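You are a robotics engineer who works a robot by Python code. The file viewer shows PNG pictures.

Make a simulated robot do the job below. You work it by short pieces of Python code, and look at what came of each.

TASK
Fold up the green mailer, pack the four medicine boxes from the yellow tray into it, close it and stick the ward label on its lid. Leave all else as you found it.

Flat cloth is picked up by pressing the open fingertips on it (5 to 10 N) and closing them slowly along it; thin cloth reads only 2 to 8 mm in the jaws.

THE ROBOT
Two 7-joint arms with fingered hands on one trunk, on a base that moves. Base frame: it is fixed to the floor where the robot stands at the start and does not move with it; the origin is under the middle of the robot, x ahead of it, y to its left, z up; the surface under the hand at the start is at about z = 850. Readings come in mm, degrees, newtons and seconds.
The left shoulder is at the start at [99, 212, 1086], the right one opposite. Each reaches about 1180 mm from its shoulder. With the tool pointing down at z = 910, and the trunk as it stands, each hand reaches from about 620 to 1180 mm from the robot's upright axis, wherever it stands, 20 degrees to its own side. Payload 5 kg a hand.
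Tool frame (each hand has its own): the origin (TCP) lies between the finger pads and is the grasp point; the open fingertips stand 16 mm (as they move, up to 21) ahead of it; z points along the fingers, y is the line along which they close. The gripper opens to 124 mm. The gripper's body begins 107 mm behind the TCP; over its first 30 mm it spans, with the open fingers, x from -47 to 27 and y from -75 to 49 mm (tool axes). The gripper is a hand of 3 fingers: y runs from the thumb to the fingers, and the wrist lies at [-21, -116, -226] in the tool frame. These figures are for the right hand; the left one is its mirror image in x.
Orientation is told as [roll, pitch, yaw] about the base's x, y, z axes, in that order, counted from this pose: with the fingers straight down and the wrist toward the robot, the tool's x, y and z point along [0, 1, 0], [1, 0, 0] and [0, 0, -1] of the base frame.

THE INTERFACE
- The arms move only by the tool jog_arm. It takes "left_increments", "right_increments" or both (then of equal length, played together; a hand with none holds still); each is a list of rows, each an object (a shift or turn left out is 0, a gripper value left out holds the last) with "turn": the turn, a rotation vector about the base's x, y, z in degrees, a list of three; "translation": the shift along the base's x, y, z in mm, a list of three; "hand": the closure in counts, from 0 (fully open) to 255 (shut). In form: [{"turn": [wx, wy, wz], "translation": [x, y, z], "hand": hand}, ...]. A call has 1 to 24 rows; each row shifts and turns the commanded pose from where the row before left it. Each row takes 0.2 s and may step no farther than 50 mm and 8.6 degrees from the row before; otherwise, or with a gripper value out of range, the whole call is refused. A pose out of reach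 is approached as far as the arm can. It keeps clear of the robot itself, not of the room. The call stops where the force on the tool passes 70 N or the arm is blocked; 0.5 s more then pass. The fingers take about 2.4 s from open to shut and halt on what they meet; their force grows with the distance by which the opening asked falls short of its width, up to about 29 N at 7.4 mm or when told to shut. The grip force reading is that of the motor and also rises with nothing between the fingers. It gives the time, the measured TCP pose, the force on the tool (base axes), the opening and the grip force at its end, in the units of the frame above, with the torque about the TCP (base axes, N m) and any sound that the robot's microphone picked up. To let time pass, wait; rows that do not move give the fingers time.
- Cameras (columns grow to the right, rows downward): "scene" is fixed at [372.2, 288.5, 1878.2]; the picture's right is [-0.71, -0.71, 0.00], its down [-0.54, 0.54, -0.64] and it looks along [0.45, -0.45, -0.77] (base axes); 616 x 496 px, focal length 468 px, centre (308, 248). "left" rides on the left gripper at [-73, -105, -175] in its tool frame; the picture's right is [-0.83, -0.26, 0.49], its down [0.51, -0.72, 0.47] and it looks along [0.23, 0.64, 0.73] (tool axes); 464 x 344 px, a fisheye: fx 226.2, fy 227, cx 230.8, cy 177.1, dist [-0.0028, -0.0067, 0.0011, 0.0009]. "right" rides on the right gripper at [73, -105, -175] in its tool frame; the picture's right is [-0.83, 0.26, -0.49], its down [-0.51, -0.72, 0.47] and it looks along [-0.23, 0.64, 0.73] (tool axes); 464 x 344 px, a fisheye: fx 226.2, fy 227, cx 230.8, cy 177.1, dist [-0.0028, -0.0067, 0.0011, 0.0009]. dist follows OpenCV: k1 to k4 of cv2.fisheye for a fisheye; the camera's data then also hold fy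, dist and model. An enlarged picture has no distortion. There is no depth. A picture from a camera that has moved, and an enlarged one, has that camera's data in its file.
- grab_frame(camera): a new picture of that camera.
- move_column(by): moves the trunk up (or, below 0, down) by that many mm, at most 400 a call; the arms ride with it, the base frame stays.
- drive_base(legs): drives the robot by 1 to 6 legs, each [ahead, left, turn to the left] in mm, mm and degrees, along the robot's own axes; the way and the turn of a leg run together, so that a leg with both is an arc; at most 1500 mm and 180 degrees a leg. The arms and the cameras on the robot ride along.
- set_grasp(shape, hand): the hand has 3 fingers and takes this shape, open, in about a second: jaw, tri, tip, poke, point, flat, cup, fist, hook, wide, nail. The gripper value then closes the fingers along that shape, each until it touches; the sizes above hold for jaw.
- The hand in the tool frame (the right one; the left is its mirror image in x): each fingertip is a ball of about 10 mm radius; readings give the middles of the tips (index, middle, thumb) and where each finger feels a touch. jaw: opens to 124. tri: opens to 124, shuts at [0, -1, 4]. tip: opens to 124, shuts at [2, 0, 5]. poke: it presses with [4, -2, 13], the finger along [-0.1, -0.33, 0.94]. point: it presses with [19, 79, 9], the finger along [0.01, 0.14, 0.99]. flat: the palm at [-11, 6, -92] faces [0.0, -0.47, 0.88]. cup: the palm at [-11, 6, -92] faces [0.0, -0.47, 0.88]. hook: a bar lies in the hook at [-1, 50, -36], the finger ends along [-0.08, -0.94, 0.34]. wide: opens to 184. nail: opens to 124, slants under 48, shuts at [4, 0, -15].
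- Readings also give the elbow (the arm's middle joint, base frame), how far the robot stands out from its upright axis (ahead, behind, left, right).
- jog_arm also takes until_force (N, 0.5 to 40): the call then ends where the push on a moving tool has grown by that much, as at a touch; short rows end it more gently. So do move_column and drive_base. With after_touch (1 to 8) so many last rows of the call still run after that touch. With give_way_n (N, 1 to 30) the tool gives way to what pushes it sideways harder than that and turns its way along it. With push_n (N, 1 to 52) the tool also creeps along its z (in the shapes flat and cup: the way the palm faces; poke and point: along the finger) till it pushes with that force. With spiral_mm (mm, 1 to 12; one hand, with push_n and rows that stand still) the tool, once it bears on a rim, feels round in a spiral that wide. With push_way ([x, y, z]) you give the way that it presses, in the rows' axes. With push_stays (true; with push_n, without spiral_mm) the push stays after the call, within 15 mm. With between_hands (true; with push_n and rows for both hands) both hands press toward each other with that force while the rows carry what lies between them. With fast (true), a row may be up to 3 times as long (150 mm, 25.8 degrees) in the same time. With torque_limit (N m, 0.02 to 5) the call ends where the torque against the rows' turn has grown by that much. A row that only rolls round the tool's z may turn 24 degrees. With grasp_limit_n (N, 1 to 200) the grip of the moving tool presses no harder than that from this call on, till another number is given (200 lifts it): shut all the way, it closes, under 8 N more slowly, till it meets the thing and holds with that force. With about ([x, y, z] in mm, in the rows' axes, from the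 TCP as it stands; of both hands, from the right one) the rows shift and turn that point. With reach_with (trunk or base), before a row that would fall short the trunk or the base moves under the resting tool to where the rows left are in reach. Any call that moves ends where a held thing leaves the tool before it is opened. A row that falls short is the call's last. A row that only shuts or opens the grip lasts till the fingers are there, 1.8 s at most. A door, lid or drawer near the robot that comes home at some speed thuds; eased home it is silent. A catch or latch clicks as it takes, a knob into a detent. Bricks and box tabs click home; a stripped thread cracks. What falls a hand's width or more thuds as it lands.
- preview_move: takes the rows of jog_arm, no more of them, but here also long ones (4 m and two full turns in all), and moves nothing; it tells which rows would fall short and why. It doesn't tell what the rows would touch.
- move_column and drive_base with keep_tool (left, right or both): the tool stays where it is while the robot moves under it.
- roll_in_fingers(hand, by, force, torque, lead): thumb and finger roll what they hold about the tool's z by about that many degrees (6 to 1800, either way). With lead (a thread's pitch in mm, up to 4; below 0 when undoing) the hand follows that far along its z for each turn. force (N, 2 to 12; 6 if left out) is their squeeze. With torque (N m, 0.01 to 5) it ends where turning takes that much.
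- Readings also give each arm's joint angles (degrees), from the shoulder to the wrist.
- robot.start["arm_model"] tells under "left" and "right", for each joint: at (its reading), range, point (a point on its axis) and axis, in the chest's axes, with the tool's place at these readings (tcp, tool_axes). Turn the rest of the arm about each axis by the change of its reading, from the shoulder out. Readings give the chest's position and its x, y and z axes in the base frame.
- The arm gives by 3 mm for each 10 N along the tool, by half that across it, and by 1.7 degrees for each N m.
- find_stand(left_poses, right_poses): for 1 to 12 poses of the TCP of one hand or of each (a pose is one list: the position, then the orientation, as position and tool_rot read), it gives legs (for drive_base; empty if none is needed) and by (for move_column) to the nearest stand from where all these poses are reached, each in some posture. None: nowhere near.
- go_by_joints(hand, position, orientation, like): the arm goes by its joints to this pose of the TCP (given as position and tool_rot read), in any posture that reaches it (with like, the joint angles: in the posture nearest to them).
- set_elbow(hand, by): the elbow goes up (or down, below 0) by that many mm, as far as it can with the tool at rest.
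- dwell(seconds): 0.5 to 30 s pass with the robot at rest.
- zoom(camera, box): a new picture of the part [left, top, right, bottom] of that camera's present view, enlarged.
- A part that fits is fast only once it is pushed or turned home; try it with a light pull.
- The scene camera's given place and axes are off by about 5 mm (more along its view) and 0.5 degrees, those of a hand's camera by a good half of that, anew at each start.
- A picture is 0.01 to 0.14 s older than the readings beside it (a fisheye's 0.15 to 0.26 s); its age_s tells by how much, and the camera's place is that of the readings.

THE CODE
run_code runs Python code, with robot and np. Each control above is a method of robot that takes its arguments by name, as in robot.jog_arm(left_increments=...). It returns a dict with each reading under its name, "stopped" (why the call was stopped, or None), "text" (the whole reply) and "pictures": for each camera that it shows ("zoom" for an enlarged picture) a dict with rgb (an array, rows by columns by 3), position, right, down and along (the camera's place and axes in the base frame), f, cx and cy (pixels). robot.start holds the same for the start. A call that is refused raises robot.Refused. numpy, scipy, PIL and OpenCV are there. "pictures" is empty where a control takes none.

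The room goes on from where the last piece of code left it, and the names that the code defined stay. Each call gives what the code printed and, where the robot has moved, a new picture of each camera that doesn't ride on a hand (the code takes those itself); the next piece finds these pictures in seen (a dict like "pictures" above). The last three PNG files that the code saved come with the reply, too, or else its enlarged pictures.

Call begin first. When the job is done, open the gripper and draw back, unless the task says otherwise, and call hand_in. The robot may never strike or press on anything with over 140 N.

Request:
begin()

```text
The code runs in /workdir/runs/start0.
clock: 0.0
left_position: [713.9, 254.5, 1040.2]
left_tool_rot: [0.1, 0.0, 0.0]
left_ft_force: [-0.1, -0.1, -0.3]
left_wrist_torque: [0.01, 0.02, 0.0]
left_width: 123.5
left_grasp_force: 0.1
left_shape: jaw
left_fingertips: [[-9.1, 70.8, 3.8], [15.7, 71.2, 5.1], [-0.1, -73.4, 1.8]]
left_joint angles: [96.6, 41.5, -24.2, 118.3, 52.4, -115.2, 40.2]
left_elbow: [435.7, 519.7, 928.5]
right_position: [725.8, -345.8, 1066.9]
right_tool_rot: [0.0, 0.0, 0.1]
right_ft_force: [-0.5, -0.8, 0.3]
right_wrist_torque: [0.0, -0.03, 0.02]
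right_width: 123.7
right_grasp_force: 0.1
right_shape: jaw
right_fingertips: [[8.4, 71.4, 3.3], [-16.0, 71.9, 5.4], [-0.2, -72.1, 1.5]]
right_joint angles: [105.6, 59.0, -35.5, 112.5, -113.7, 100.4, -142.1]
right_elbow: [358.5, -610.3, 1022.8]
trunk travel left (down, up): [-275.0, 288.0]
robot x, y, heading: [2.8, -1.4, 0.1]
stands out: [820.0, 297.0, 613.0, 707.0]
chest position: [81.6, -0.3, 1097.7]
chest axes: [[0.8074, 0.0, -0.59], [0.0, 1.0, 0.0], [0.59, 0.0, 0.8074]]
at 0 s; pictures: scene
```

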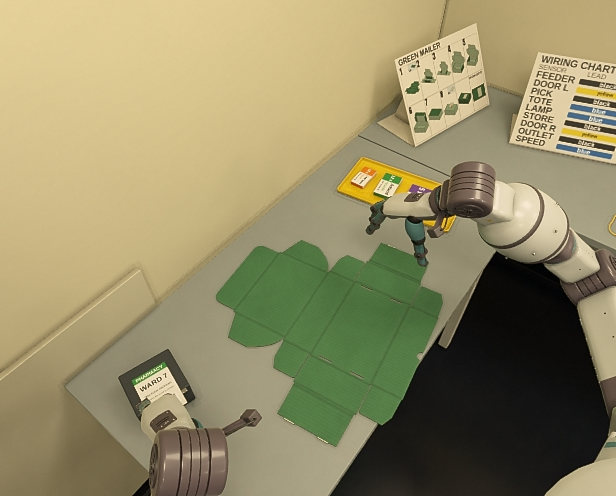

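```python
from PIL import Image
import json
print({k:v for k,v in robot.start.items() if k not in('pictures','text')})
def save(p,name,scale=1):
    im=Image.fromarray(p['rgb'])
    if scale!=1: im=im.resize((int(im.width*scale),int(im.height*scale)),Image.LANCZOS)
    im.save(name)
r=robot.zoom(camera='scene',box=[380,15,505,150]);p=r['pictures']['zoom'];save(p,'a.png');print(p['rgb'].shape,{k:v for k,v in p.items() if k!='rgb'})
r=robot.zoom(camera='scene',box=[205,225,455,455]);save(r['pictures']['zoom'],'b.png')
r=robot.grab_frame(camera='right');save(r['pictures']['right'],'c.png',2)
```

```text
{'stopped': None, 'clock': 0.0, 'left_position': [713.9, 254.5, 1040.2], 'left_tool_rot': [0.1, 0.0, 0.0], 'left_ft_force': [-0.1, -0.1, -0.3], 'left_wrist_torque': [0.01, 0.02, 0.0], 'left_width': 123.5, 'left_grasp_force': 0.1, 'left_shape': 'jaw', 'left_fingertips': [[-9.1, 70.8, 3.8], [15.7, 71.2, 5.1], [-0.1, -73.4, 1.8]], 'left_joint angles': [96.6, 41.5, -24.2, 118.3, 52.4, -115.2, 40.2], 'left_elbow': [435.7, 519.7, 928.5], 'right_position': [725.8, -345.8, 1066.9], 'right_tool_rot': [0.0, 0.0, 0.1], 'right_ft_force': [-0.5, -0.8, 0.3], 'right_wrist_torque': [0.0, -0.03, 0.02], 'right_width': 123.7, 'right_grasp_force': 0.1, 'right_shape': 'jaw', 'right_fingertips': [[8.4, 71.4, 3.3], [-16.0, 71.9, 5.4], [-0.2, -72.1, 1.5]], 'right_joint angles': [105.6, 59.0, -35.5, 112.5, -113.7, 100.4, -142.1], 'right_elbow': [358.5, -610.3, 1022.8], 'trunk travel left (down, up)': [-275.0, 288.0], 'robot x, y, heading': [2.8, -1.4, 0.1], 'stands out': [820.0, 297.0, 613.0, 707.0], 'chest position': [81.6, -0.3, 1097.7], 'chest axes': [[0.8074, 0.0, -0.59], [0.0, 1.0, 0.0], [0.59, 0.0, 0.8074]], 'arm_model': {'left': {'at': [96.58, 41.48, -24.23, 118.27, 52.42, -115.17, 40.22], 'range':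 [[-66.0, 170.0], [-23.0, 147.0], [-147.0, 147.0], [2.0, 144.0], [-164.0, 164.0], [-115.0, 115.0], [-172.0, 172.0]], 'point': [[20.0, 127.9, 0.0], [20.0, 211.7, 0.0], [126.8, 306.8, 12.3], [382.0, 517.5, 74.7], [379.2, 450.7, 204.2], [317.1, 275.1, 439.9], [369.7, 275.1, 423.9]], 'axis': [[0.0, -1.0, 0.0], [-0.1146, 0.0, 0.9934], [-0.7443, -0.6623, -0.0859], [0.647, -0.6832, -0.3385], [0.2067, 0.5845, -0.7846], [-0.1871, -0.7636, -0.618], [-0.9571, -0.0001, 0.2897]], 'slides': [False, False, False, False, False, False, False], 'tcp': [543.6, 253.8, 326.1], 'tool_axes': [[-0.0001, 1.0, 0.0], [0.8074, 0.0001, 0.59], [0.59, 0.0, -0.8074]]}, 'right': {'at': [105.59, 58.99, -35.55, 112.48, -113.74, 100.42, -142.11], 'range': [[-66.0, 170.0], [-23.0, 147.0], [-147.0, 147.0], [2.0, 144.0], [-164.0, 164.0], [-115.0, 115.0], [-172.0, 172.0]], 'point': [[20.0, -128.0, 0.0], [20.0, -211.7, 0.0], [91.2, -334.7, 19.9], [266.8, -611.0, 99.2], [294.2, -549.9, 228.7], [309.7, -368.4, 467.4], [362.3, -368.4, 451.5]], 'axis': [[0.0, -1.0, 0.0], [0.2687, 0.0, -0.9632], [0.4963, -0.857, 0.1384], [-0.8279, -0.4192, 0.3727], [0.0517, 0.6045, 0.7949], [-0.1779, 0.7888, -0.5883], [0.9571, -0.0001, -0.2896]], 'slides': [False, False, False, False, False, False, False], 'tcp': [536.3, -347.1, 353.7], 'tool_axes': [[0.0, 1.0, -0.0005], [0.8073, 0.0003, 0.5901], [0.5901, -0.0004, -0.8073]]}}}
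(496, 616, 3) {'position': array([ 372.2,  288.5, 1878.2]), 'right': array([-0.708 , -0.7062,  0.    ]), 'down': array([-0.5418,  0.5432, -0.6414]), 'along': array([ 0.453 , -0.4541, -0.7672]), 'f': 1719.9, 'cx': -186.2, 'cy': 856.1, 'age_s': 0.047}
at 0 s; pictures: a.png, b.png, c.png
```

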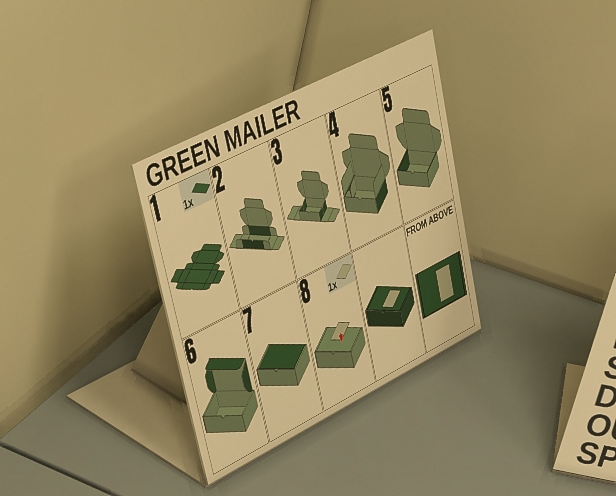

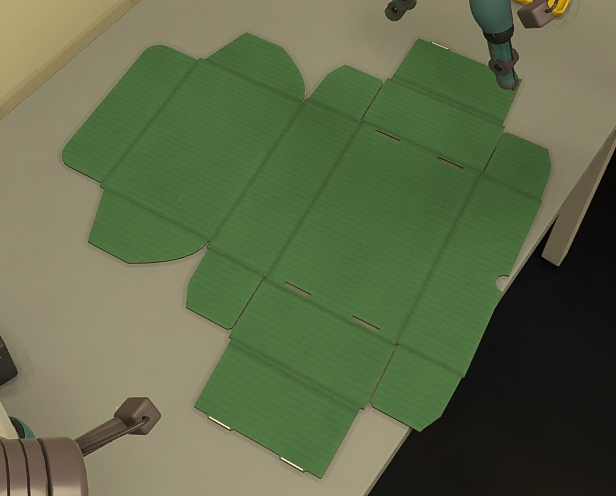

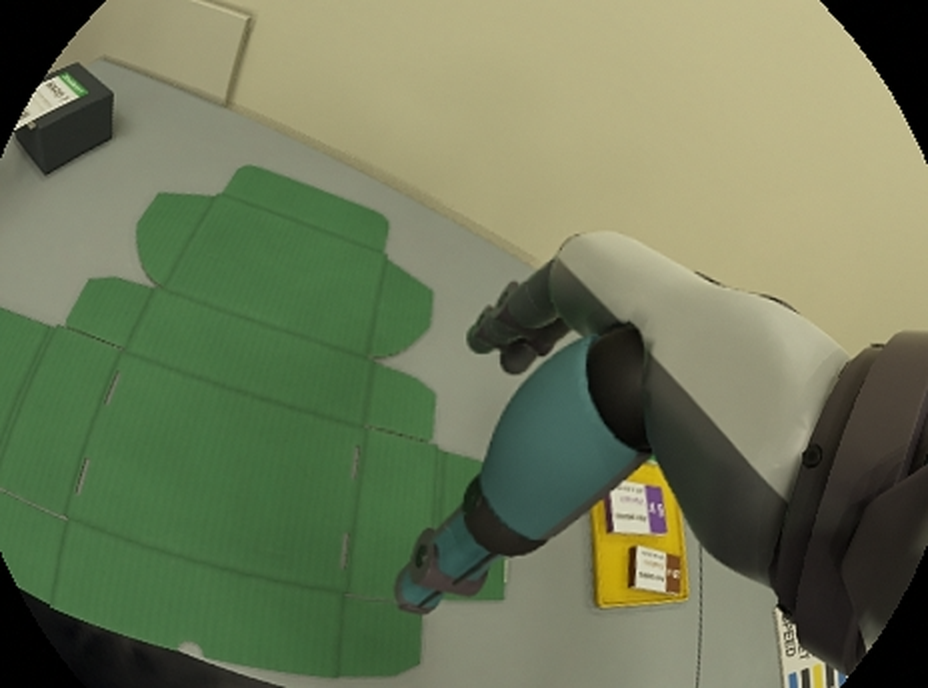

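```python
ims=[]
for i,b in enumerate([[398,50,448,100],[440,30,490,80],[405,90,455,140]]):
    r=robot.zoom(camera='scene',box=b);save(r['pictures']['zoom'],'abc'[i]+'.png',1.5)
```

```text
at 0 s; pictures: a.png, b.png, c.png
```

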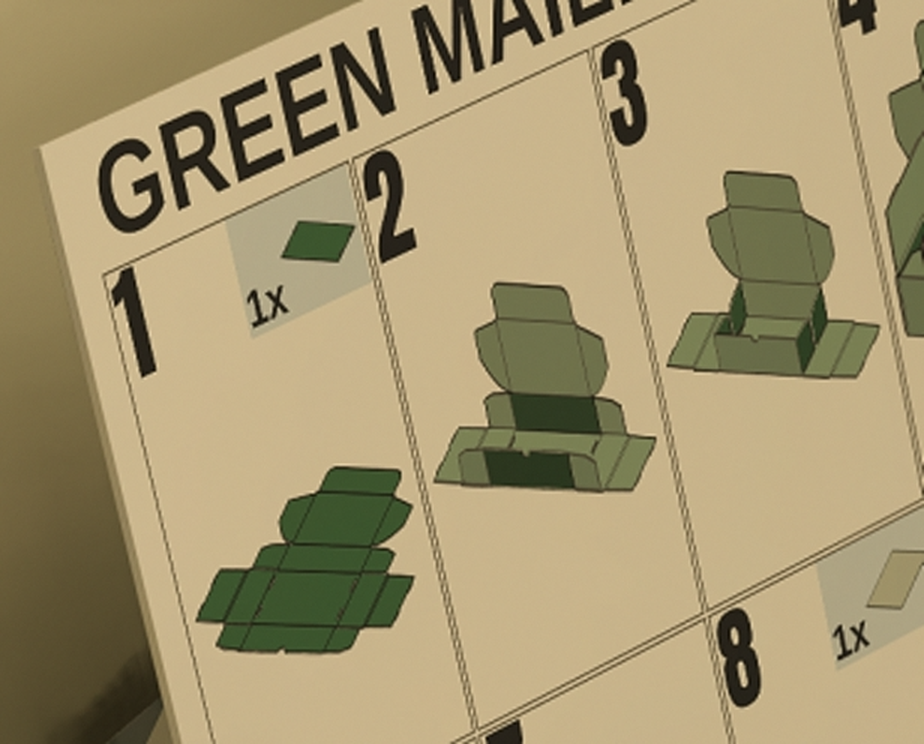

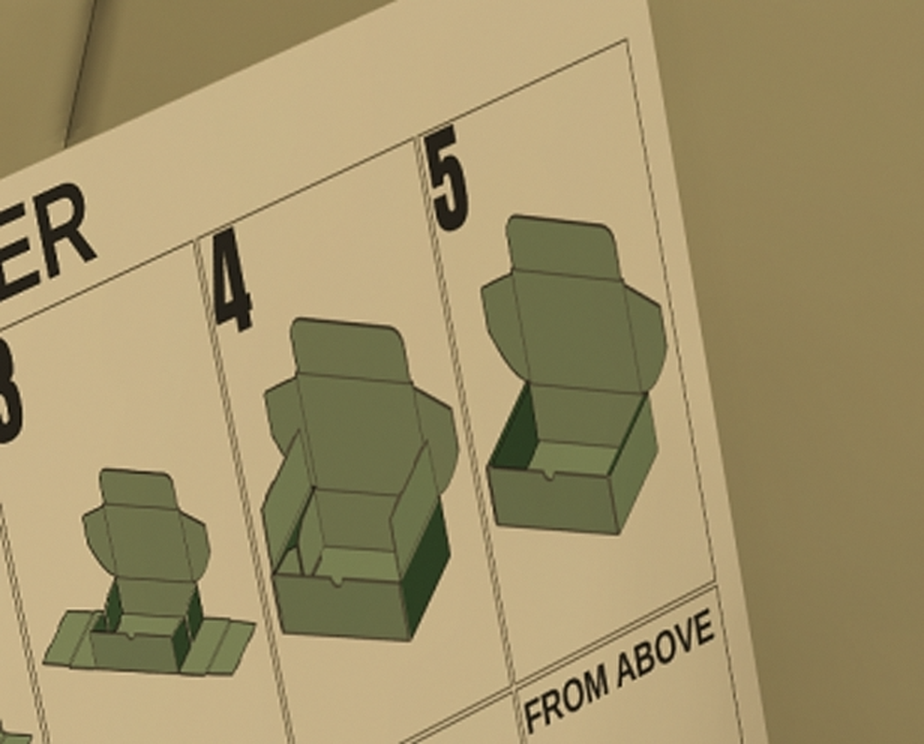

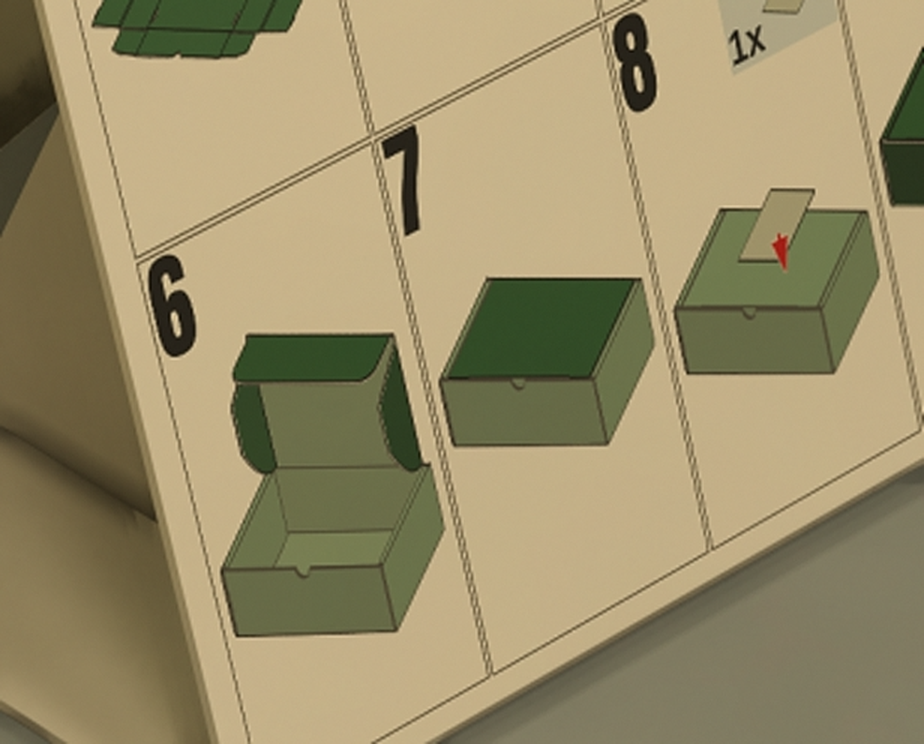

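```python
r=robot.zoom(camera='scene',box=[440,70,495,125]);save(r['pictures']['zoom'],'a.png',1.5)
r=robot.zoom(camera='scene',box=[100,335,220,435]);save(r['pictures']['zoom'],'b.png',1.5)
r=robot.grab_frame(camera='left');save(r['pictures']['left'],'c.png',2)
print({k:v for k,v in r['pictures']['left'].items() if k!='rgb'})
```

```text
{'position': array([ 607.8,  182.2, 1217.3]), 'right': array([-0.262 , -0.8295, -0.4933]), 'down': array([-0.7212,  0.5079, -0.471 ]), 'along': array([ 0.6412,  0.2324, -0.7314]), 'f': 226.2, 'cx': 230.8, 'cy': 177.1, 'fy': 227.0, 'dist': array([-0.0028, -0.0067,  0.0011,  0.0009]), 'model': 'fisheye', 'age_s': 0.237}
at 0 s; pictures: a.png, b.png, c.png
```

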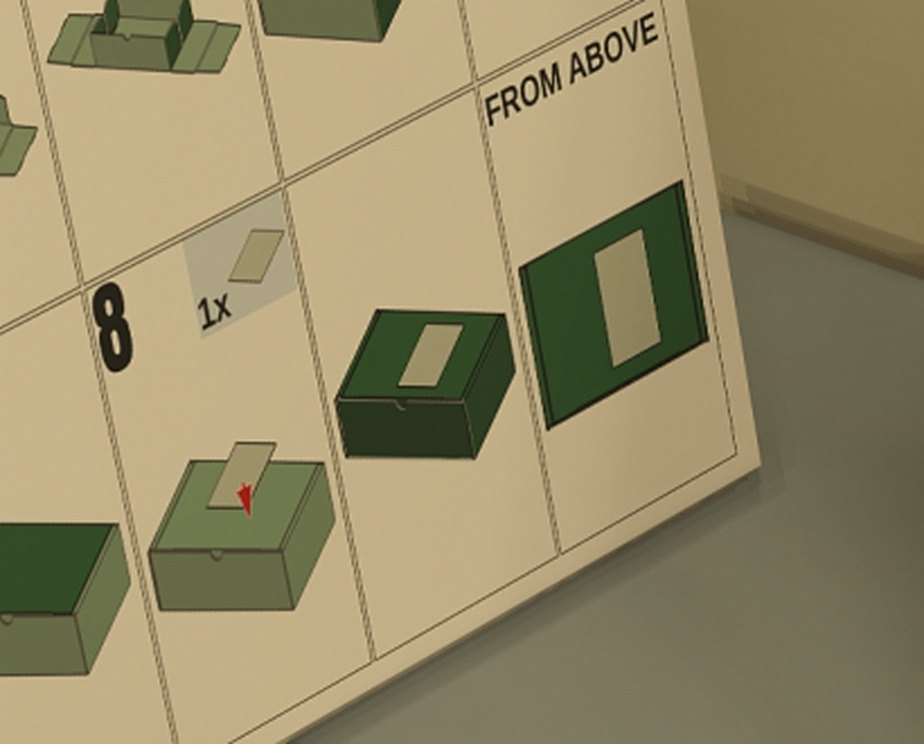

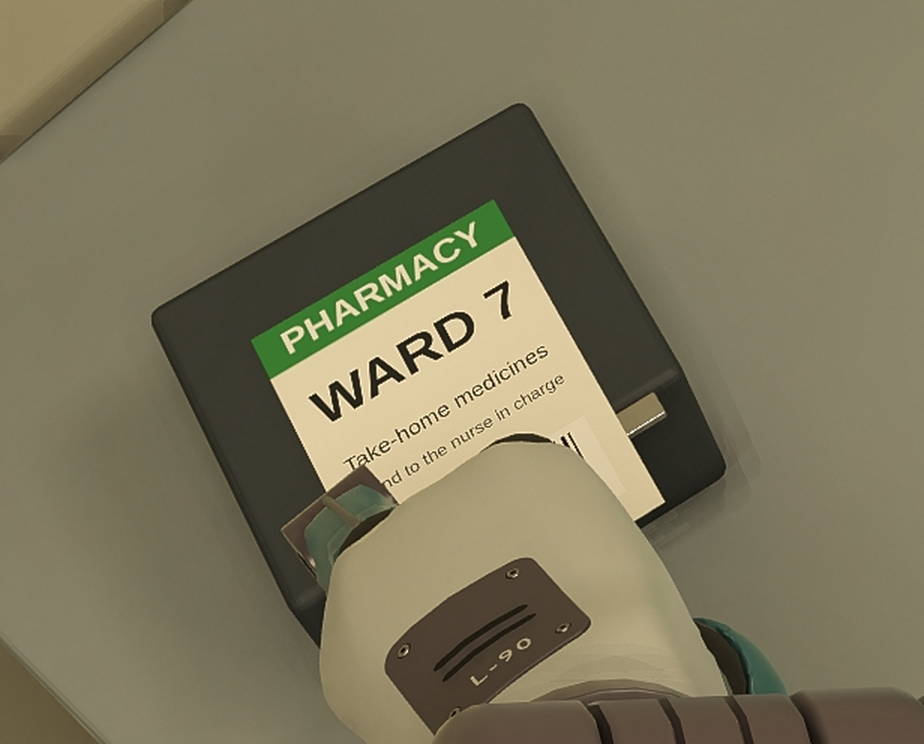

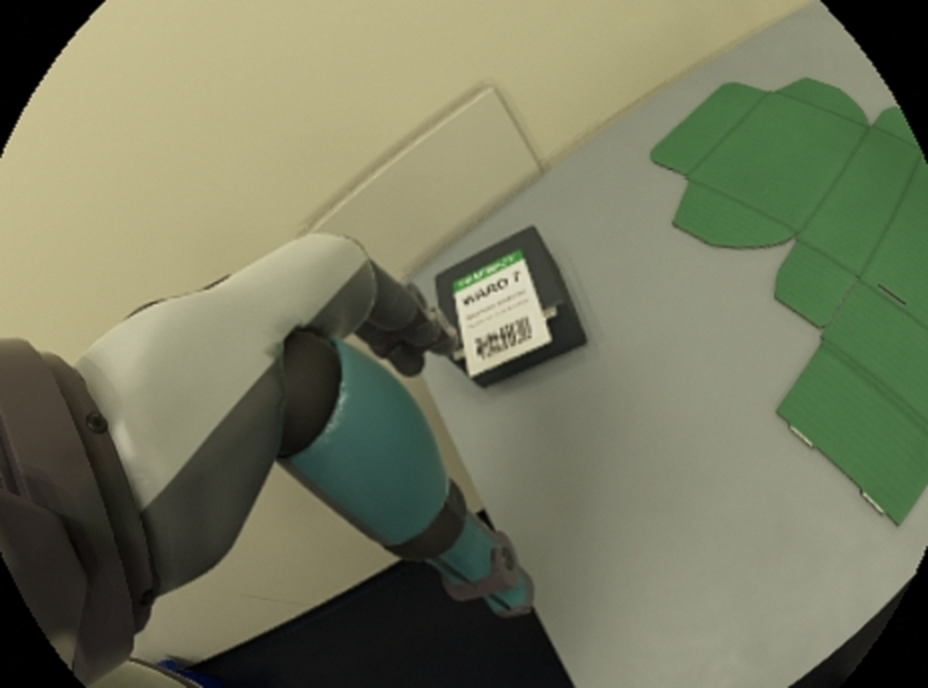

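```python
import cv2
from scipy.spatial.transform import Rotation as Rot
from PIL import ImageDraw
def proj(p,P):
    P=np.asarray(P,float);d=P-p['position']
    x=d@p['right'];y=d@p['down'];z=d@p['along']
    if p.get('model')=='fisheye':
        r=np.hypot(x,y);th=np.arctan2(r,z);k=p['dist']
        td=th*(1+k[0]*th**2+k[1]*th**4+k[2]*th**6+k[3]*th**8)
        s=td/np.maximum(r,1e-9)
        return np.stack([p['cx']+p['f']*x*s,p['cy']+p['fy']*y*s],-1)
    return np.stack([p['cx']+p['f']*x/z,p['cy']+p['f']*y/z],-1)
def ray(p,u,v):
    if p.get('model')=='fisheye':
        a=(u-p['cx'])/p['f'];b=(v-p['cy'])/p['fy'];td=np.hypot(a,b);th=td;k=p['dist']
        for _ in range(10): th=td/(1+k[0]*th**2+k[1]*th**4+k[2]*th**6+k[3]*th**8)
        d=np.array([a/td*np.sin(th),b/td*np.sin(th),np.cos(th)])
    else: d=np.array([(u-p['cx'])/p['f'],(v-p['cy'])/p['f'],1])
    d=d[0]*p['right']+d[1]*p['down']+d[2]*p['along']
    return d/np.linalg.norm(d)
def bp(p,u,v,z=850):
    d=ray(p,u,v);return p['position']+d*(z-p['position'][2])/d[2]
def tri(*obs):
    A=np.zeros((3,3));b=np.zeros(3)
    for p,u,v in obs:
        d=ray(p,u,v);M=np.eye(3)-np.outer(d,d);A+=M;b+=M@p['position']
    X=np.linalg.solve(A,b)
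    return X,[np.linalg.norm(np.cross(X-p['position'],ray(p,u,v))).round(1) for p,u,v in obs]
def ortho(p,name,x0,x1,y0,y1,z=850,s=2,grid=50):
    # picture: up=+x, left=+y
    xs=x1-np.arange(int((x1-x0)*s))/s;ys=y1-np.arange(int((y1-y0)*s))/s
    X,Y=np.meshgrid(xs,ys,indexing='ij');uv=proj(p,np.stack([X,Y,np.full_like(X,z)],-1)).astype(np.float32)
    im=cv2.remap(p['rgb'],uv[...,0],uv[...,1],cv2.INTER_CUBIC)
    I=Image.fromarray(im);d=ImageDraw.Draw(I,'RGBA')
    if grid:
        for x in range(int(np.ceil(x0/grid)*grid),int(x1),grid):
            d.line([(0,(x1-x)*s),(I.width,(x1-x)*s)],fill=(255,255,255,70));d.text((2,(x1-x)*s),str(x),fill=(255,255,0))
        for y in range(int(np.ceil(y0/grid)*grid),int(y1),grid):
            d.line([((y1-y)*s,0),((y1-y)*s,I.height)],fill=(255,255,255,70));d.text(((y1-y)*s+2,2),str(y),fill=(255,255,0))
    if name: I.save(name)
    return I
def zoom(box,cam='scene'):
    return robot.zoom(camera=cam,box=[int(b) for b in box])['pictures']['zoom']
def grab(cam):
    return robot.grab_frame(camera=cam)['pictures'][cam]
Z0=zoom([205,225,455,455])
ortho(Z0,'a.png',480,1050,-480,130,z=852,s=2)
S0=grab('scene')
ortho(S0,'b.png',300,1200,-1000,500,z=850,s=0.9,grid=100)
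R0p=grab('right');ortho(R0p,'c.png',480,1050,-480,130,z=852,s=2)
```

```text
at 0 s; pictures: a.png, b.png, c.png
```

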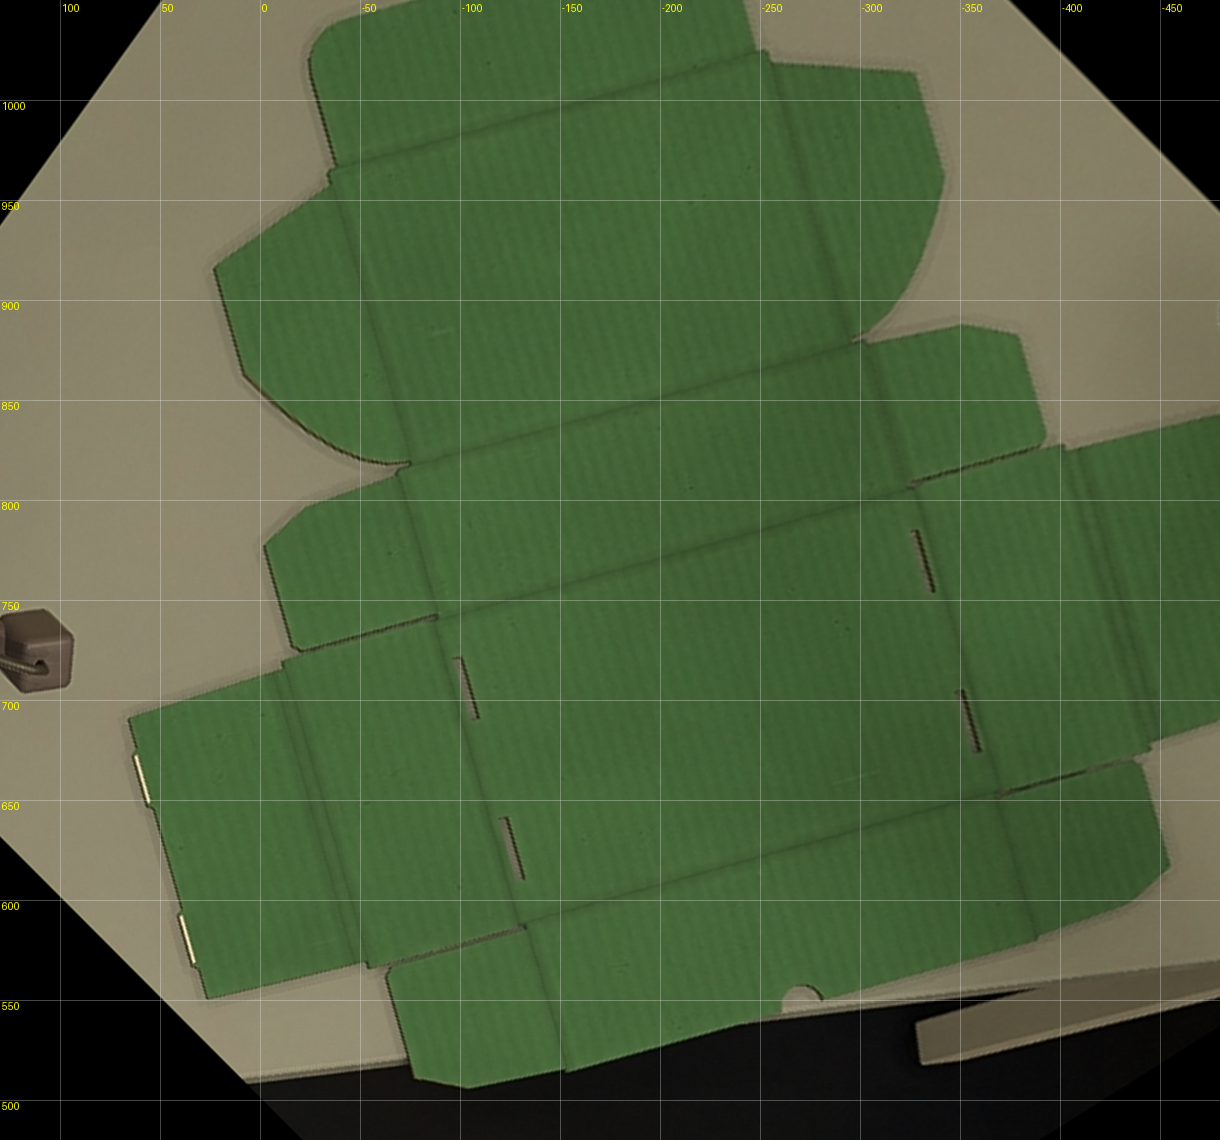

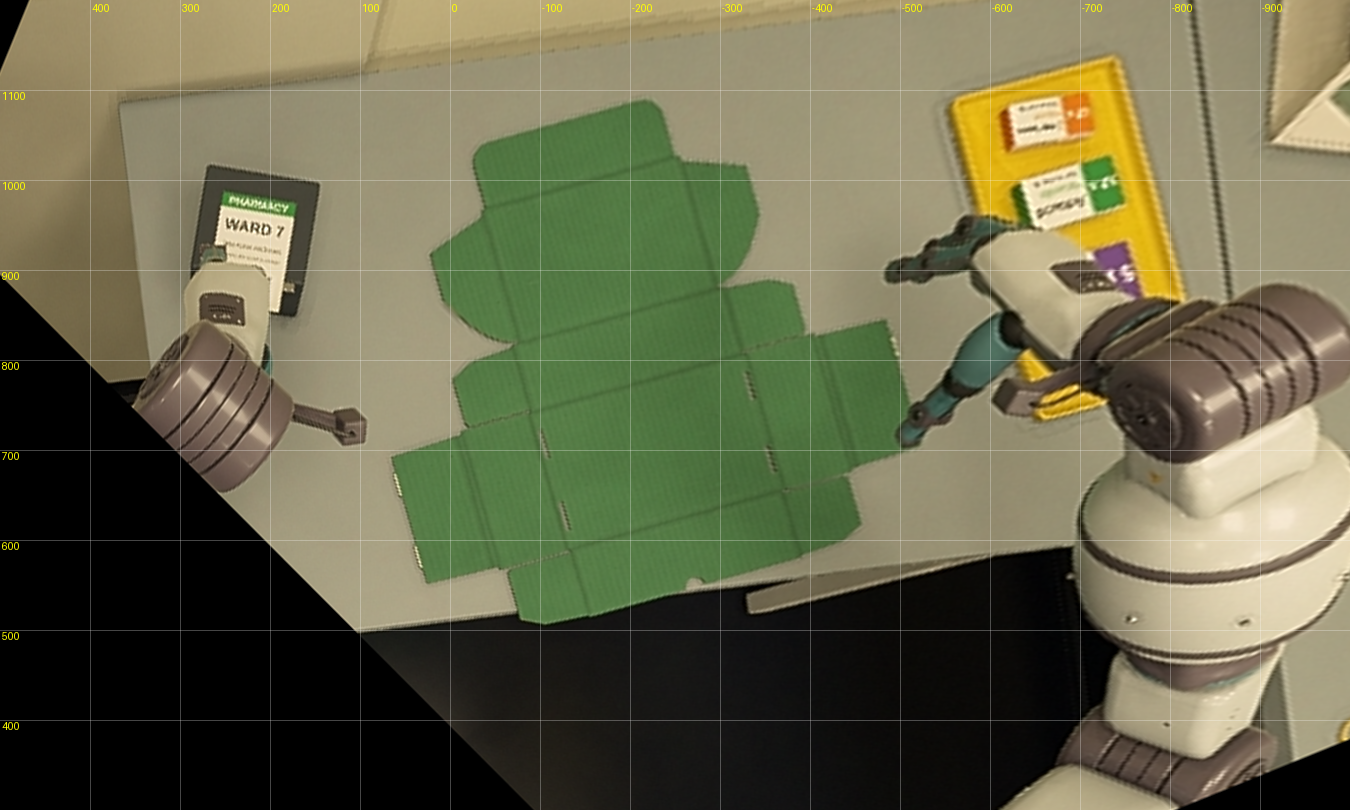

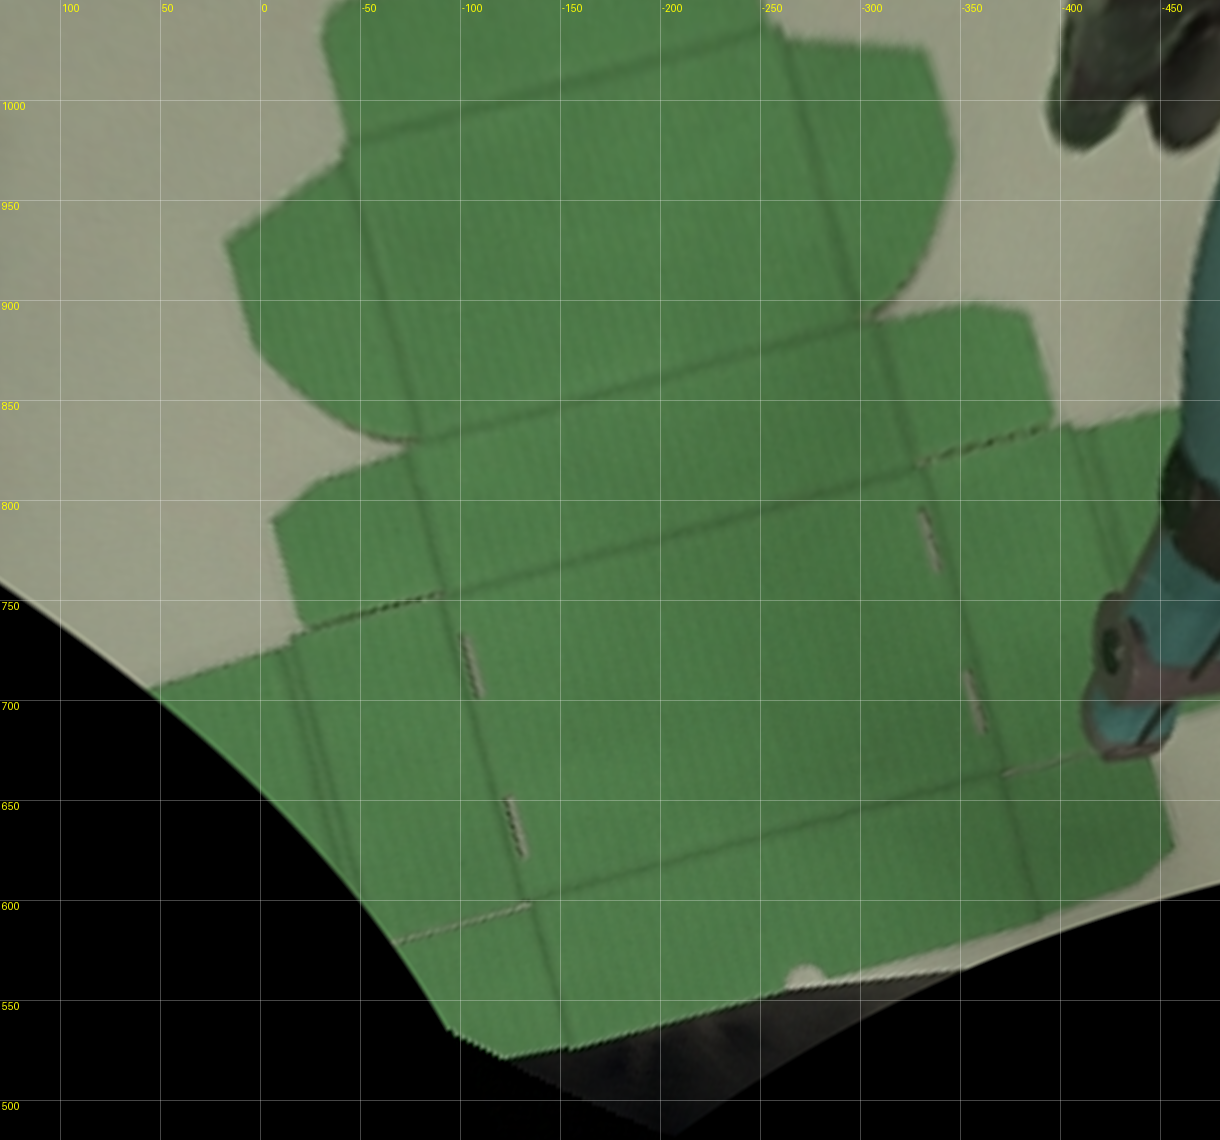

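```python
R0=np.array([[0,1,0],[1,0,0],[0,0,-1.]]).T
def Rm(rpy): return Rot.from_euler('xyz',rpy,degrees=True).as_matrix()@R0
def rpy(R): return Rot.from_matrix(R@R0.T).as_euler('xyz',degrees=True)
def rv(v): return Rot.from_rotvec(np.radians(v)).as_matrix()
ST={'r':robot.start}
np.set_printoptions(precision=1,suppress=True,linewidth=160)
def upd(r):
    if 'left_position' in r or 'right_position' in r:
        d=dict(ST['r']);d.update(r);ST['r']=d
    return r
def pos(h): return np.array(ST['r'][h+'_position'],float)
def ori(h): return Rm(ST['r'][h+'_tool_rot'])
def tips(h): return pos(h)+np.array(ST['r'][h+'_fingertips'])@ori(h).T
def frc(h): return np.array(ST['r'][h+'_ft_force'])
def show(r=None,hs=('left','right')):
    s=ST['r']
    for h in hs:
        print(h,'p',s[h+'_position'],'rot',s[h+'_tool_rot'],'F',s[h+'_ft_force'],'w',s[h+'_width'],'g',s[h+'_grasp_force'],s[h+'_shape'],'J',np.round(s[h+'_joint angles']).astype(int).tolist())
    if r is not None:
        ex=[l for l in r['text'].split('\n') if not any(l.startswith(k) for k in['left_position','left_tool_rot','left_ft','left_wrist','left_width','left_grasp','left_shape','left_fingertips','left_joint','left_elbow','right_position','right_tool_rot','right_ft','right_wrist','right_width','right_grasp','right_shape','right_fingertips','right_joint','right_elbow','trunk travel','robot x','stands out','chest ','clock'])]
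        print('  stopped:',r['stopped'],'|',' / '.join(ex))
def mkrows(p0,Ra,way):
    rows=[]
    for w in way:
        p,R=w[0],w[1]
        row={'translation':[float(a) for a in (p-p0)],'turn':[float(a) for a in np.degrees(Rot.from_matrix(R@Ra.T).as_rotvec())]}
        if len(w)>2 and w[2] is not None: row['hand']=int(w[2])
        rows.append(row);p0,Ra=p,R
    return rows
def nsteps(p0,Ra,p1,Rb,step,astep):
    a=np.degrees(Rot.from_matrix(Rb@Ra.T).magnitude())
    return max(1,int(np.ceil(max(np.linalg.norm(p1-p0)/step,a/astep))))
def interp(p0,Ra,p1,Rb,n):
    w=Rot.from_matrix(Rb@Ra.T).as_rotvec()
    return [(p0+(p1-p0)*i/n,Rot.from_rotvec(w*i/n).as_matrix()@Ra) for i in range(1,n+1)]
def path(h,targets,step=35,astep=7):
    p,R=pos(h),ori(h);way=[]
    for t in targets:
        p1=np.array(t[0],float) if t[0] is not None else p
        R1=R if t[1] is None else (np.array(t[1]) if np.ndim(t[1])==2 else Rm(t[1]))
        way+=interp(p,R,p1,R1,nsteps(p,R,p1,R1,step,astep));p,R=p1,R1
    return way
LAST={}
def play(L=None,R=None,quiet=False,**kw):
    rows={}
    if L: rows['left']=mkrows(pos('left'),ori('left'),L)
    if R: rows['right']=mkrows(pos('right'),ori('right'),R)
    n=max(len(v) for v in rows.values())
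    for v in rows.values(): v+= [{'translation':[0,0,0]}]*(n-len(v))
    for i in range(0,n,24):
        r=upd(robot.jog_arm(**{h+'_increments':v[i:i+24] for h,v in rows.items()},**kw));LAST['r']=r
        if r['stopped']: break
    if not quiet or r['stopped']: show(r,list(rows))
    return r
def go(h,p=None,R=None,step=35,astep=7,**kw):
    w=path(h,[(p,R)],step,astep)
    return play(**{h[0].upper():w},**kw)
def gos(h,targets,step=35,astep=7,**kw):
    return play(**{h[0].upper():path(h,targets,step,astep)},**kw)
def grip(h,v,**kw):
    r=upd(robot.jog_arm(**{h+'_increments':[{'hand':int(v)}]},**kw));show(r,[h]);return r
def shape(h,s):
    r=upd(robot.set_grasp(shape=s,hand=h));show(r,[h]);print(r[h+'_fingertips']);return r
def prev(h,targets,step=45,astep=8):
    p,R=pos(h),ori(h);way=[]
    for t in targets:
        p1=np.array(t[0],float);R1=(np.array(t[1]) if np.ndim(t[1])==2 else Rm(t[1]));way.append((p1,R1))
    r=robot.preview_move(**{h+'_increments':mkrows(p,R,way)});print(r['text']);return r
VIEWS=[]
def cview(h):
    upd(robot.dwell(seconds=0.5));p=grab(h);p['hand']=h;p['tp']=pos(h);p['tR']=ori(h);VIEWS.append(p);return p
cview('right');cview('left')
r=play(L=path('left',[([730,40,1040],[0,0,0])]),R=path('right',[([780,-420,1050],[0,0,20])]))
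print(r['text'])
a=cview('left');b=cview('right');save(a,'a.png',2);save(b,'b.png',2)
```

```text
left p [731.5, 39.6, 1040.7] rot [0.1, 0.0, 0.0] F [0.8, 0.3, 0.3] w 123.5 g 0.1 jaw J [125, 34, -65, 113, 61, -102, 69]
right p [778.0, -420.7, 1051.1] rot [0.0, 0.0, 20.0] F [-0.2, 0.3, -1.1] w 123.6 g 0.1 jaw J [109, 63, -42, 97, -100, 86, -173]
  stopped: None | left joints allow a turn about the tool's z of: [220.0, -130.0] / right joints allow a turn about the tool's z of: [170.0, 0.0]
clock: 3.7
left_position: [731.5, 39.6, 1040.7]
left_tool_rot: [0.1, 0.0, 0.0]
left_ft_force: [0.8, 0.3, 0.3]
left_wrist_torque: [0.01, 0.02, 0.01]
left_width: 123.5
left_grasp_force: 0.1
left_shape: jaw
left_fingertips: [[-9.1, 70.8, 3.8], [15.7, 71.2, 5.1], [-0.1, -73.4, 1.8]]
left_joint angles: [124.6, 34.2, -64.8, 113.1, 61.4, -102.5, 68.6]
left_elbow: [514.7, 455.0, 1091.8]
right_position: [778.0, -420.7, 1051.1]
right_tool_rot: [0.0, 0.0, 20.0]
right_ft_force: [-0.2, 0.3, -1.1]
right_wrist_torque: [0.0, 0.0, -0.01]
right_width: 123.6
right_grasp_force: 0.1
right_shape: jaw
right_fingertips: [[8.4, 71.4, 3.3], [-16.0, 71.9, 5.4], [-0.2, -72.1, 1.5]]
right_joint angles: [108.6, 63.4, -42.3, 96.8, -100.1, 85.8, -172.6]
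right_elbow: [334.7, -629.7, 1042.3]
left joints allow a turn about the tool's z of: [220.0, -130.0]
right joints allow a turn about the tool's z of: [170.0, 0.0]
trunk travel left (down, up): [-275.0, 288.0]
robot x, y, heading: [2.8, -1.4, 0.1]
stands out: [878.0, 297.0, 542.0, 719.0]
chest position: [81.6, -0.2, 1097.9]
chest axes: [[0.8075, -0.0001, -0.5899], [0.0, 1.0, -0.0001], [0.5899, 0.0001, 0.8075]]
at 5 s; pictures: scene, a.png, b.png
```

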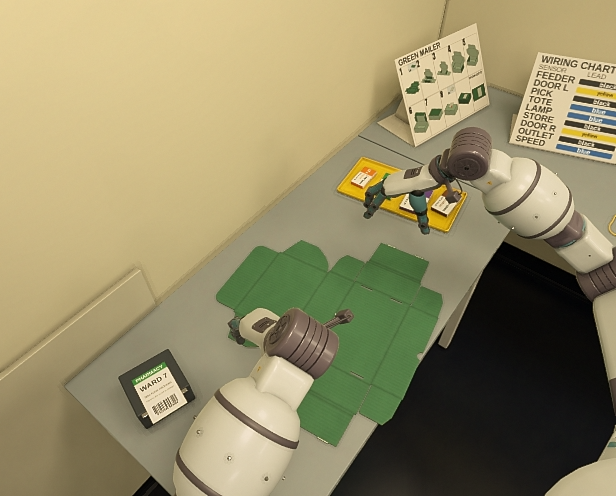

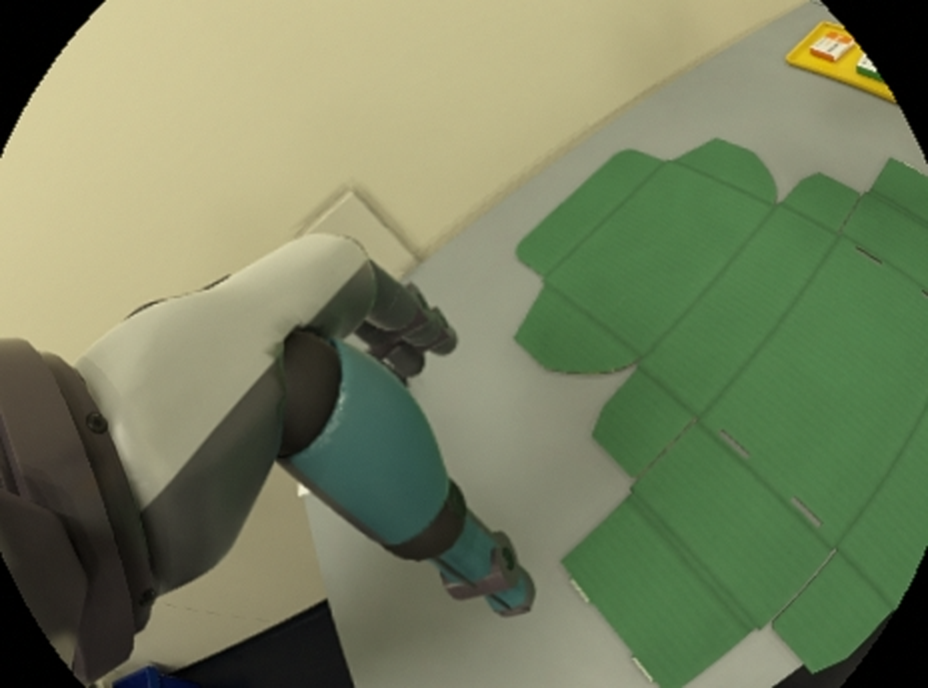

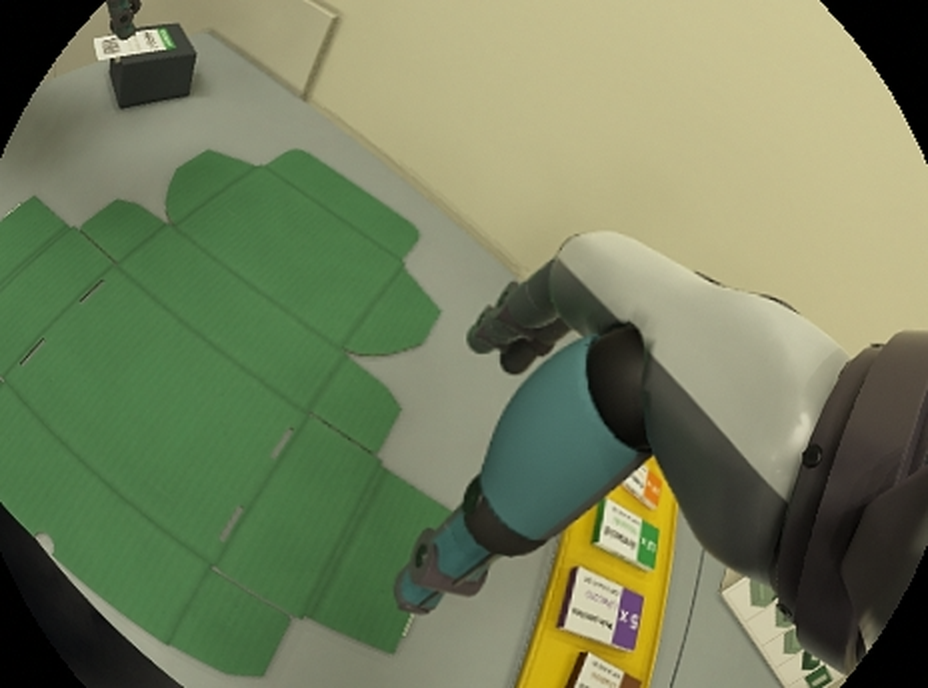

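```python
AM=robot.start['arm_model']
def chest(): return np.array(ST['r']['chest position'],float),np.array(ST['r']['chest axes'],float).T
print(robot.start['chest axes'])
def fk(h,q,ch=None,full=False):
    m=AM[h];R=np.eye(3);t=np.zeros(3);pts=[];axs=[]
    for i in range(7):
        a=np.array(m['axis'][i]);a=a/np.linalg.norm(a);p=np.array(m['point'][i])
        pts.append(R@p+t);axs.append(R@a)
        th=np.radians(q[i]-m['at'][i]);K=np.array([[0,-a[2],a[1]],[a[2],0,-a[0]],[-a[1],a[0],0]])
        Ri=np.eye(3)+np.sin(th)*K+(1-np.cos(th))*K@K
        t=R@(p-Ri@p)+t;R=R@Ri
    cp,cR=ch if ch is not None else chest()
    P=cp+cR@(R@np.array(m['tcp'])+t);Rt=cR@R@np.array(m['tool_axes']).T
    if full: return P,Rt,cp+np.array(pts)@cR.T,np.array(axs)@cR.T
    return P,Rt
for h in('left','right'):
    P,Rt,pts,axs=fk(h,ST['r'][h+'_joint angles'],full=True);print(P,pos(h),rpy(Rt));print(pts);print((pts-P)@Rt)
def ik(h,p,R,q0=None,ch=None,it=80,margin=3):
    q=np.array(ST['r'][h+'_joint angles'] if q0 is None else q0,float);rg=np.array(AM[h]['range']);lo=rg[:,0]+margin;hi=rg[:,1]-margin;mid=rg.mean(1);hw=(rg[:,1]-rg[:,0])/2
    for k in range(it):
        P,Rt,pts,axs=fk(h,q,ch,True)
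        e=np.r_[(p-P)/300,Rot.from_matrix(R@Rt.T).as_rotvec()]
        J=np.vstack([np.cross(axs,P-pts).T/300,axs.T])
        x=(q-mid)/hw;W=np.diag(1/(1+20*np.clip(np.abs(x)-0.8,0,1)*5))
        Ji=W@J.T@np.linalg.inv(J@W@J.T+1e-4*np.eye(6))
        dq=Ji@e+(np.eye(7)-Ji@J)@(-0.15*x**5)*(k<it-15)
        n=np.abs(dq).max();dq*=min(1,0.25/max(n,1e-9))
        q=np.clip(q+np.degrees(dq),lo,hi)
    P,Rt=fk(h,q,ch)
    return q,np.linalg.norm(P-p),np.degrees(Rot.from_matrix(R@Rt.T).magnitude())
print(ik('right',pos('right'),ori('right'),[108,63,-42,97,80,-86,7]))
```

```text
[[0.8074, 0.0, -0.59], [0.0, 1.0, 0.0], [0.59, 0.0, 0.8074]]
[ 730.6   38.7 1041.1] [ 731.5   39.5 1040.8] [-0.  -0.1  0. ]
[[  97.8  127.6 1086.1]
 [  97.8  211.4 1086.1]
 [ 216.4  292.1 1082.9]
 [ 511.9  453.4 1090.2]
 [ 568.4  333.1 1150. ]
 [ 614.6   60.  1266.4]
 [ 647.7   60.1 1222.5]]
[[  89.  -632.8  -45.9]
 [ 172.8 -632.8  -45.9]
 [ 253.5 -514.1  -42.6]
 [ 414.7 -218.5  -49.5]
 [ 294.4 -162.1 -109.2]
 [  21.3 -115.7 -225.5]
 [  21.3  -82.7 -181.6]]
[ 777.6 -421.  1048.8] [ 778.  -420.7 1051.1] [ 0.1  0.  20. ]
[[  97.8 -128.3 1086.1]
 [  97.8 -212.  1086.1]
 [ 159.  -340.3 1066.8]
 [ 330.6 -629.  1040.3]
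 [ 453.9 -602.3 1113.4]
 [ 676.3 -480.7 1274.4]
 [ 707.3 -469.4 1230.5]]
[[ 507.2 -539.2  -36.3]
 [ 428.5 -567.8  -36.4]
 [ 286.9 -554.   -17.2]
 [ -43.  -491.2    8.9]
 [ -59.9 -366.2  -64.3]
 [ -21.3 -115.9 -225.5]
 [ -21.3  -82.8 -181.6]]
(array([116.6,  66.3, -53.7,  96.7,  83.7, -81.2,   8. ]), np.float64(3.06111178766429e-13), np.float64(2.5318676498894425e-14))
at 5 s; pictures: none, as the robot has not moved
```

```python
go('right',[740,-420,1180],[0,0,0])
q,e1,e2=ik('right',pos('right'),ori('right'),[108,63,-42,97,80,-86,7]);print(q,e1,e2)
r=upd(robot.go_by_joints(hand='right',position=pos('right').tolist(),orientation=[0,0,0],like=q.tolist()));show(r)
save(cview('right'),'a.png',2)
go('right',[700,-480,1180],[0,0,-60]);save(cview('right'),'b.png',2)
go('right',[650,-480,1180],[0,0,-130]);save(cview('right'),'c.png',2)
```

```text
right p [740.6, -419.7, 1179.1] rot [0.3, 0.1, 0.1] F [0.4, 0.3, -0.8] w 123.7 g 0.0 jaw J [122, 60, -42, 98, -108, 103, -152]
  stopped: None | right joints allow a turn about the tool's z of: [70.0, -20.0]
[139.6  65.6 -66.8  98.1  81.1 -92.7  30.4] 2.2737367544323206e-13 1.4156050922389767e-14
left p [731.5, 39.6, 1040.8] rot [0.1, 0.0, 0.0] F [-0.7, -0.3, 0.1] w 123.5 g 0.0 jaw J [126, 34, -65, 113, 62, -102, 69]
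right p [740.7, -420.0, 1179.8] rot [-0.1, 0.1, 0.2] F [0.4, 0.3, 0.0] w 123.8 g 0.0 jaw J [149, 67, -78, 98, 84, -89, 31]
  stopped: None | 
right p [700.2, -480.6, 1179.0] rot [0.2, 0.0, -60.4] F [-0.4, -0.3, -1.0] w 123.8 g 0.1 jaw J [159, 64, -92, 101, 70, -116, 84]
  stopped: None | right joints allow a turn about the tool's z of: [10.0, -170.0]
right p [694.4, -480.5, 1176.6] rot [0.3, 0.3, -69.2] F [0.3, 0.5, 0.0] w 123.8 g 0.0 jaw J [170, 62, -106, 100, 75, -115, 94]
  stopped: None | right hand out of reach, approached as far as the arm can: row 2 (row 2: joint 1, 6 at its end (1 is at the shoulder); short by 5.0 mm and 5.0 degrees) / right joints allow a turn about the tool's z of: [0.0, -180.0]
at 18 s; pictures: scene, a.png, b.png, c.png
```

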